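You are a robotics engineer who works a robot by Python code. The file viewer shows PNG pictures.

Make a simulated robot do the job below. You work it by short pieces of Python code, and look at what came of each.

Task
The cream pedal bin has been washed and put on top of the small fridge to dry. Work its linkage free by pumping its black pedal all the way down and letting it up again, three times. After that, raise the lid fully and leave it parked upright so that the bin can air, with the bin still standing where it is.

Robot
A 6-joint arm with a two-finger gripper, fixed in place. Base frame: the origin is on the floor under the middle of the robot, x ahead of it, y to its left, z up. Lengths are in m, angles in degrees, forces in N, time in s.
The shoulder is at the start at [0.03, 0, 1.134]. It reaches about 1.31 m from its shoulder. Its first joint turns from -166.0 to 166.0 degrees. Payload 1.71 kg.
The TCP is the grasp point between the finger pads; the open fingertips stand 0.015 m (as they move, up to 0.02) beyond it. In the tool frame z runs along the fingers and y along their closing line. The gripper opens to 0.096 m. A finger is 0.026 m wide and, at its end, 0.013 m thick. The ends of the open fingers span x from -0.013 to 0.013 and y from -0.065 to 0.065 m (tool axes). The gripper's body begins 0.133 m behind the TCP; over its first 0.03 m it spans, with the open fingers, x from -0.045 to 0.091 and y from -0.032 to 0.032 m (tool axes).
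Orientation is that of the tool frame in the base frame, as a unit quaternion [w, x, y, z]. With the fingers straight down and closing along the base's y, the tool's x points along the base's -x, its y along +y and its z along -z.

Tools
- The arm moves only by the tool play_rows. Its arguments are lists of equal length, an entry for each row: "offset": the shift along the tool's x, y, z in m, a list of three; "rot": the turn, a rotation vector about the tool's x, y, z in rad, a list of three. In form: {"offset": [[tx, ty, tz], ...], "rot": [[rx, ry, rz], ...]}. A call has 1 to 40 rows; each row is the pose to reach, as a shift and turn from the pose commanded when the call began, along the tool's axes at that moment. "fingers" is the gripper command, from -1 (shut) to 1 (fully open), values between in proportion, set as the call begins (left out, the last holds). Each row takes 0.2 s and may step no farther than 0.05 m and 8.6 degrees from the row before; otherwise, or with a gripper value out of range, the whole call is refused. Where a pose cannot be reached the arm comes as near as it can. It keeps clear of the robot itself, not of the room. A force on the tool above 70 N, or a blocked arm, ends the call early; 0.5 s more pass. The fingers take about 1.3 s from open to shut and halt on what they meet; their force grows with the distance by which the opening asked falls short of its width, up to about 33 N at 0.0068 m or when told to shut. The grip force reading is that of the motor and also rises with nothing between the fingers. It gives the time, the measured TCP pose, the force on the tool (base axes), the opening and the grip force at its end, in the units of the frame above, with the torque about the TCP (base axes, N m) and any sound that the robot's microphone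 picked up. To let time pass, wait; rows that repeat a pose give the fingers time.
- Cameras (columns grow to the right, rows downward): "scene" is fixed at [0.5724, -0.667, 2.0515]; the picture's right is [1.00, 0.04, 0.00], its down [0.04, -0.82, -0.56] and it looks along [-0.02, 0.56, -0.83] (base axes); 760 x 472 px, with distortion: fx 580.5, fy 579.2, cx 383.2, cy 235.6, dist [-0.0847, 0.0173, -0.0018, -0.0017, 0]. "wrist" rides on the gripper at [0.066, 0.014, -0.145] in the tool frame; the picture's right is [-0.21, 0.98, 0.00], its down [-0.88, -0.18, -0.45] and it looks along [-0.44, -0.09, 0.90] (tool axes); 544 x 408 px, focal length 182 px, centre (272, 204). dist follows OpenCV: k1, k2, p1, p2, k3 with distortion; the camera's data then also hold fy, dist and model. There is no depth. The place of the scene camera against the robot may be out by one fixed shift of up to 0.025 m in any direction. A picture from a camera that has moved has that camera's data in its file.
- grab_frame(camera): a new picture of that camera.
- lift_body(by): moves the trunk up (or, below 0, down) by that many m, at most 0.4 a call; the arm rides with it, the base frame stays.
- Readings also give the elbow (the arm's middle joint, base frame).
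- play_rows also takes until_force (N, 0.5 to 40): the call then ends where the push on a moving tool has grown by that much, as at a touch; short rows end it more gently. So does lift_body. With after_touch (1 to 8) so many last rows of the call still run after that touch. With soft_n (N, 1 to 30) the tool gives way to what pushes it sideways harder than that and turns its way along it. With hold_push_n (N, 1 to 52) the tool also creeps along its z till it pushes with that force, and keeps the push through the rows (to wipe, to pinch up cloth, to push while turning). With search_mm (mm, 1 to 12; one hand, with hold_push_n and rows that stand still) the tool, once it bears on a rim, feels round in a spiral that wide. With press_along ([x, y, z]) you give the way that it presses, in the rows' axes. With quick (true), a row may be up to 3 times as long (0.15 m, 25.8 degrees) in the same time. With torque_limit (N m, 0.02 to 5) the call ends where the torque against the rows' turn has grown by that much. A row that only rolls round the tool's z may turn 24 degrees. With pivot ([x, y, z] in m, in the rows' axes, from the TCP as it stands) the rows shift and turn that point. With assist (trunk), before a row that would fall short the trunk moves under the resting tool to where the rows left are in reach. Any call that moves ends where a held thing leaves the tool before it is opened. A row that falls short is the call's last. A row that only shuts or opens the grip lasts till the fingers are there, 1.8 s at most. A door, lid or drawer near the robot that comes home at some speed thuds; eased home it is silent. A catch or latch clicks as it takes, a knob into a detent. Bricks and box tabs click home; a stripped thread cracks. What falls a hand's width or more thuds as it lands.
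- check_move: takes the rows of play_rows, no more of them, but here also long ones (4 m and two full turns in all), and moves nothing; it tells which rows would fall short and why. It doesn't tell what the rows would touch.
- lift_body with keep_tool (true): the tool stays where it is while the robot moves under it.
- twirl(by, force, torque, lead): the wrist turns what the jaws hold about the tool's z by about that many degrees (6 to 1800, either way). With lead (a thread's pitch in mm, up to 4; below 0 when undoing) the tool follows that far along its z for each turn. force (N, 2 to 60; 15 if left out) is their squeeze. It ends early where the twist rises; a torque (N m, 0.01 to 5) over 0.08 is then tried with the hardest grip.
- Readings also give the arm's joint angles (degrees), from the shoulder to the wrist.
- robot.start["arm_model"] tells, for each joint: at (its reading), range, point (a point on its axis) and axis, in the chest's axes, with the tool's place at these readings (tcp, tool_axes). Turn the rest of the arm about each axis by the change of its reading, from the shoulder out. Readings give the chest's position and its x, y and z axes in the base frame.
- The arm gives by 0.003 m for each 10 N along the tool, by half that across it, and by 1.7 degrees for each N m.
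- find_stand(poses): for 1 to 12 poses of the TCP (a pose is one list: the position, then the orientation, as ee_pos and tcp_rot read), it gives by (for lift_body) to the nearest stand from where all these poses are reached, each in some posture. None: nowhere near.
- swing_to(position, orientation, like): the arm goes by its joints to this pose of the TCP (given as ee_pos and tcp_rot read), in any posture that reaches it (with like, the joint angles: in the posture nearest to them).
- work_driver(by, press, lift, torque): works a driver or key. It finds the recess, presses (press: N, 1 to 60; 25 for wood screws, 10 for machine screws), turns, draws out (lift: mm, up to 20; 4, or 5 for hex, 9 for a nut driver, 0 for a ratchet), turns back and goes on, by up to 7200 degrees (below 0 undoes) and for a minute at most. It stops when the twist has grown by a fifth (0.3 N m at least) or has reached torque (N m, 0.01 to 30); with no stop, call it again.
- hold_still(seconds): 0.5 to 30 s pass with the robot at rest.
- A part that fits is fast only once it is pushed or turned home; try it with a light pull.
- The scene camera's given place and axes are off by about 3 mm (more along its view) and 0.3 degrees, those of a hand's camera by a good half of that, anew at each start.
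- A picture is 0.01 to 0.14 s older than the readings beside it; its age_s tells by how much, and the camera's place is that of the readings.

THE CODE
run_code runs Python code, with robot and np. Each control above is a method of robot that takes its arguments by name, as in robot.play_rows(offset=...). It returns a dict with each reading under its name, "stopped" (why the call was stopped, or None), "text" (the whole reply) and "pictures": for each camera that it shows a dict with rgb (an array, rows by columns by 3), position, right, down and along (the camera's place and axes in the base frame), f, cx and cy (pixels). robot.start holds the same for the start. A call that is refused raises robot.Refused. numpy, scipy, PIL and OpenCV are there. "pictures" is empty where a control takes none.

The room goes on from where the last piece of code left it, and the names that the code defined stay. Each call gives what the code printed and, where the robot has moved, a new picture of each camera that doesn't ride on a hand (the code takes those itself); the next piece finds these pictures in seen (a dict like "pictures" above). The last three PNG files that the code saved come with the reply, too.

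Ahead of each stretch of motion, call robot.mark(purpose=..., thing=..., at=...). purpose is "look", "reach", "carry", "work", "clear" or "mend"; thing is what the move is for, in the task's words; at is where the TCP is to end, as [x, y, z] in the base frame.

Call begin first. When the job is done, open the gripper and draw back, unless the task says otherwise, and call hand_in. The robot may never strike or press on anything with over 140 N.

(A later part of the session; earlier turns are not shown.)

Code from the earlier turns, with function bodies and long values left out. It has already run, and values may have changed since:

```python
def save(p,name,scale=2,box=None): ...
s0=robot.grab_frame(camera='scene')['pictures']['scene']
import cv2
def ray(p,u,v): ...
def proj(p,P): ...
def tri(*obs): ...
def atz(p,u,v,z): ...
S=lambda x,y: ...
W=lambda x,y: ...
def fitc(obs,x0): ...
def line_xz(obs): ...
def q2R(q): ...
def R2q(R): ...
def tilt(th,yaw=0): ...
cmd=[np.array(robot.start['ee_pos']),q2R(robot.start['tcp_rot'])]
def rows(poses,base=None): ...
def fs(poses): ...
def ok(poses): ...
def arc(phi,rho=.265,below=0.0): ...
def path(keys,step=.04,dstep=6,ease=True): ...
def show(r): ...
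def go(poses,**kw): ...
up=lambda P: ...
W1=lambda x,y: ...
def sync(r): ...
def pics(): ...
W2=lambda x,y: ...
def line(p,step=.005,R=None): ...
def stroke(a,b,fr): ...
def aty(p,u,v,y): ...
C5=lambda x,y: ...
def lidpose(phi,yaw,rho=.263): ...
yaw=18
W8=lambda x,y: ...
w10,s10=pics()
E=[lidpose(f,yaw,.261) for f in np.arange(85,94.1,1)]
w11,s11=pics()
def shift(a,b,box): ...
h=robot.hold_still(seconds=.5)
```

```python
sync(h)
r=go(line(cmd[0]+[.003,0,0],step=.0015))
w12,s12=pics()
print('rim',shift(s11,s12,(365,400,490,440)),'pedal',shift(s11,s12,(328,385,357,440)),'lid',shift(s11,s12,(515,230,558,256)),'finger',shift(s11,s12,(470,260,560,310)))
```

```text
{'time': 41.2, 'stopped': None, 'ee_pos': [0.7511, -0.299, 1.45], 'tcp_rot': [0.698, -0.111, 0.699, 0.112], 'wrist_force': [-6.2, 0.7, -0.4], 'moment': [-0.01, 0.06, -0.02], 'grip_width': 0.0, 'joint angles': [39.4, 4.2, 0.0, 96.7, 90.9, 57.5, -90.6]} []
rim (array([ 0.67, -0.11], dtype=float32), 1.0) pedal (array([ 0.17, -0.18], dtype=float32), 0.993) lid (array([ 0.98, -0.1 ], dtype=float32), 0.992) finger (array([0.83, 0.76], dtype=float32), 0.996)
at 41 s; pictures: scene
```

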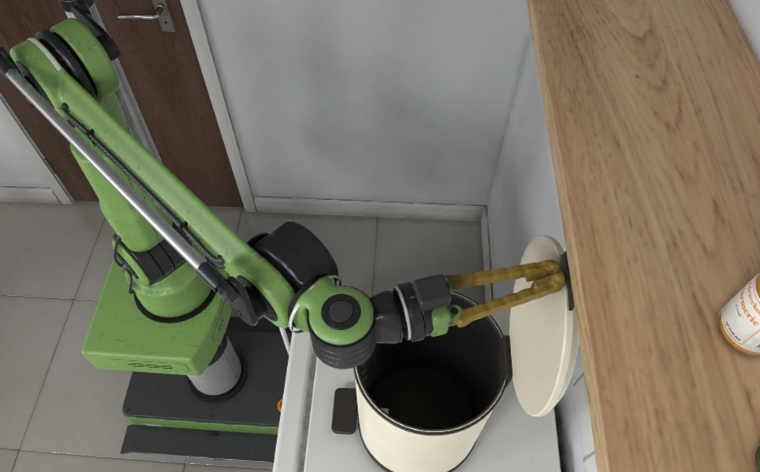

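```python
robot.mark(purpose='clear',thing='lid of the bin, parked upright',at=[.57,-.3,1.48])
b=cmd[0].copy()
r=go([(b+[-d,0,0],cmd[1]) for d in (.002,.005,.011,.021,.035)])
w13,s13=pics()
print('rim',shift(s11,s13,(365,400,490,440)),'pedal',shift(s0,s13,(328,385,357,440)),'lid',shift(s11,s13,(515,340,570,420)))
```

```text
{'time': 42.7, 'stopped': None, 'ee_pos': [0.7197, -0.2992, 1.4499], 'tcp_rot': [0.698, -0.109, 0.699, 0.112], 'wrist_force': [-0.2, 0.0, -0.2], 'moment': [-0.01, -0.03, 0.0], 'grip_width': 0.0, 'joint angles': [41.5, 1.3, 0.0, 97.0, 90.9, 59.5, -90.6]} []
rim (array([0.01, 0.02], dtype=float32), 1.0) pedal (array([0.04, 0.1 ], dtype=float32), 0.999) lid (array([0.04, 0.07], dtype=float32), 0.999)
at 43 s; pictures: scene
```

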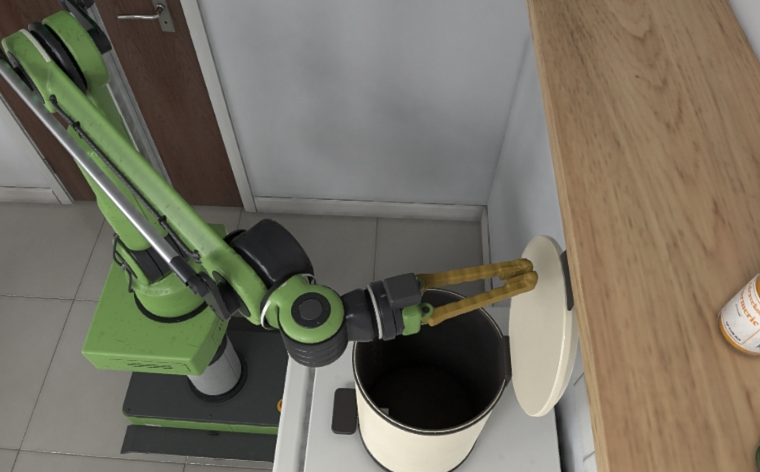

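```python
sync(r)
F=path([list(cmd[0])+[90,yaw],[.57,-.32,1.46,90,yaw]])
t=ok(F);print(t)
if 'every' in t:
    robot.mark(purpose='clear',thing='lid of the bin, parked upright',at=[.57,-.32,1.46])
    r=go(F,fingers=1)
    robot.hold_still(seconds=1)
    w14,s14=pics();save(s14,'s14.png',2)
    print('base',shift(s0,s14,(355,436,490,472)),'pedal',shift(s0,s14,(328,385,357,440)),'lid',shift(s11,s14,(515,340,570,420)))
```

```text
every row is in reach
{'time': 44.3, 'stopped': None, 'ee_pos': [0.5687, -0.3185, 1.4613], 'tcp_rot': [0.698, -0.113, 0.698, 0.108], 'wrist_force': [-0.6, -0.3, -0.6], 'moment': [0.0, 0.0, 0.01], 'grip_width': 0.0958, 'joint angles': [55.1, -8.7, 0.0, 95.1, 90.8, 73.1, -90.9]} []
base (array([0.01, 0.04], dtype=float32), 0.999) pedal (array([0.03, 0.1 ], dtype=float32), 0.999) lid (array([0.04, 0.1 ], dtype=float32), 0.999)
at 45 s; pictures: scene, s14.png
```

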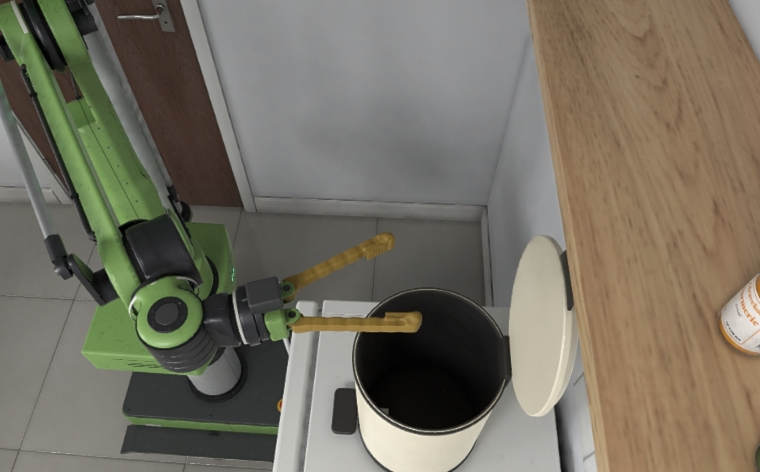

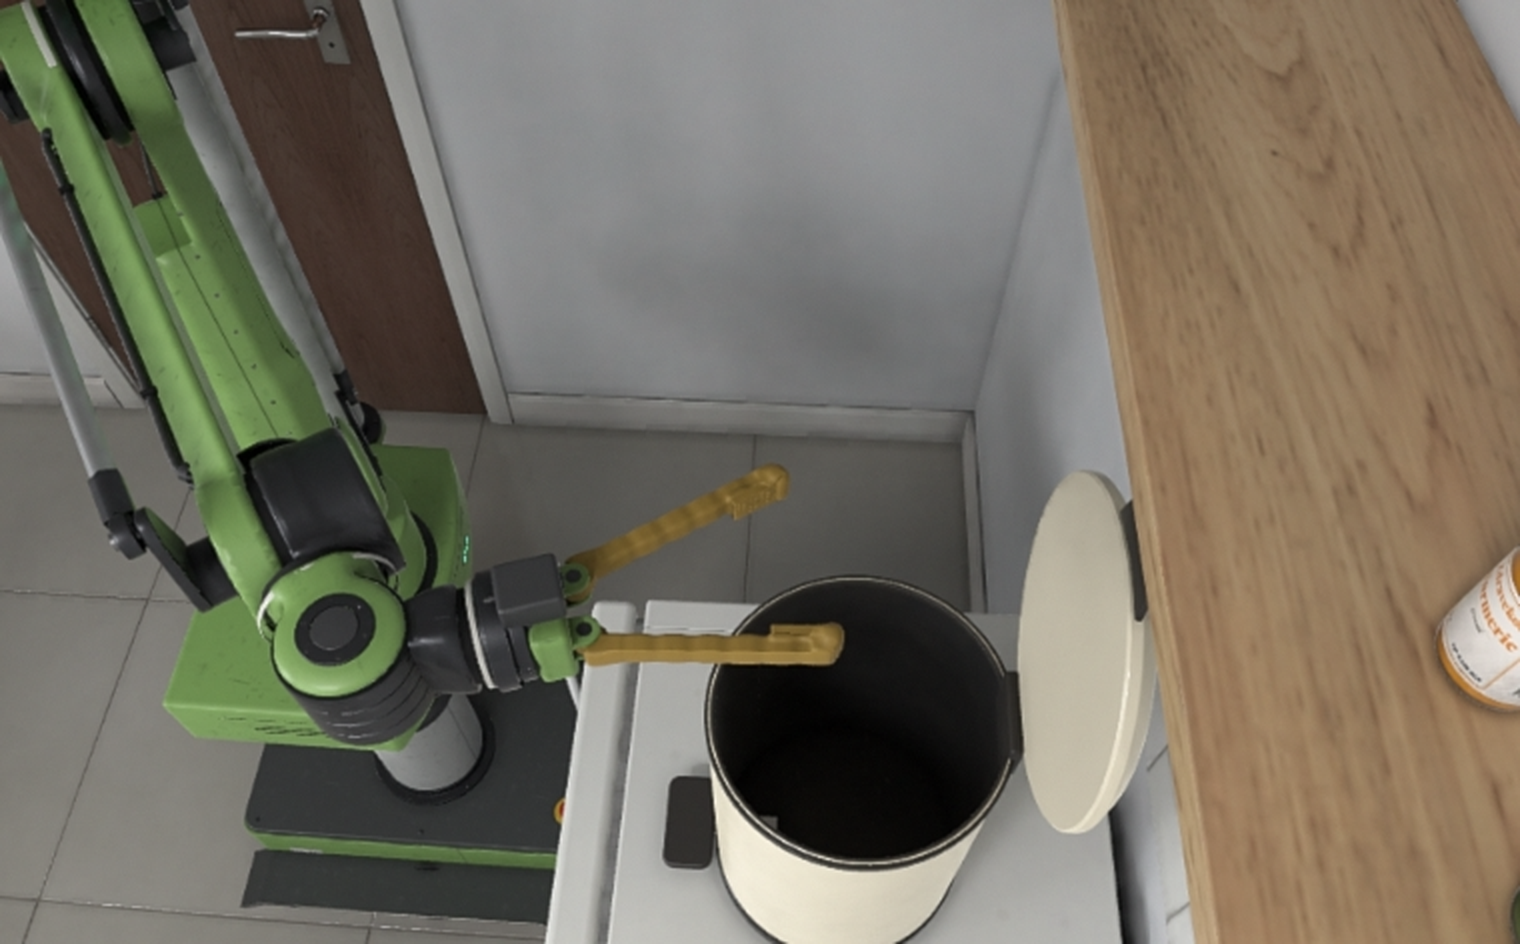

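Request:
hand_in()

```text
Handed in.
```

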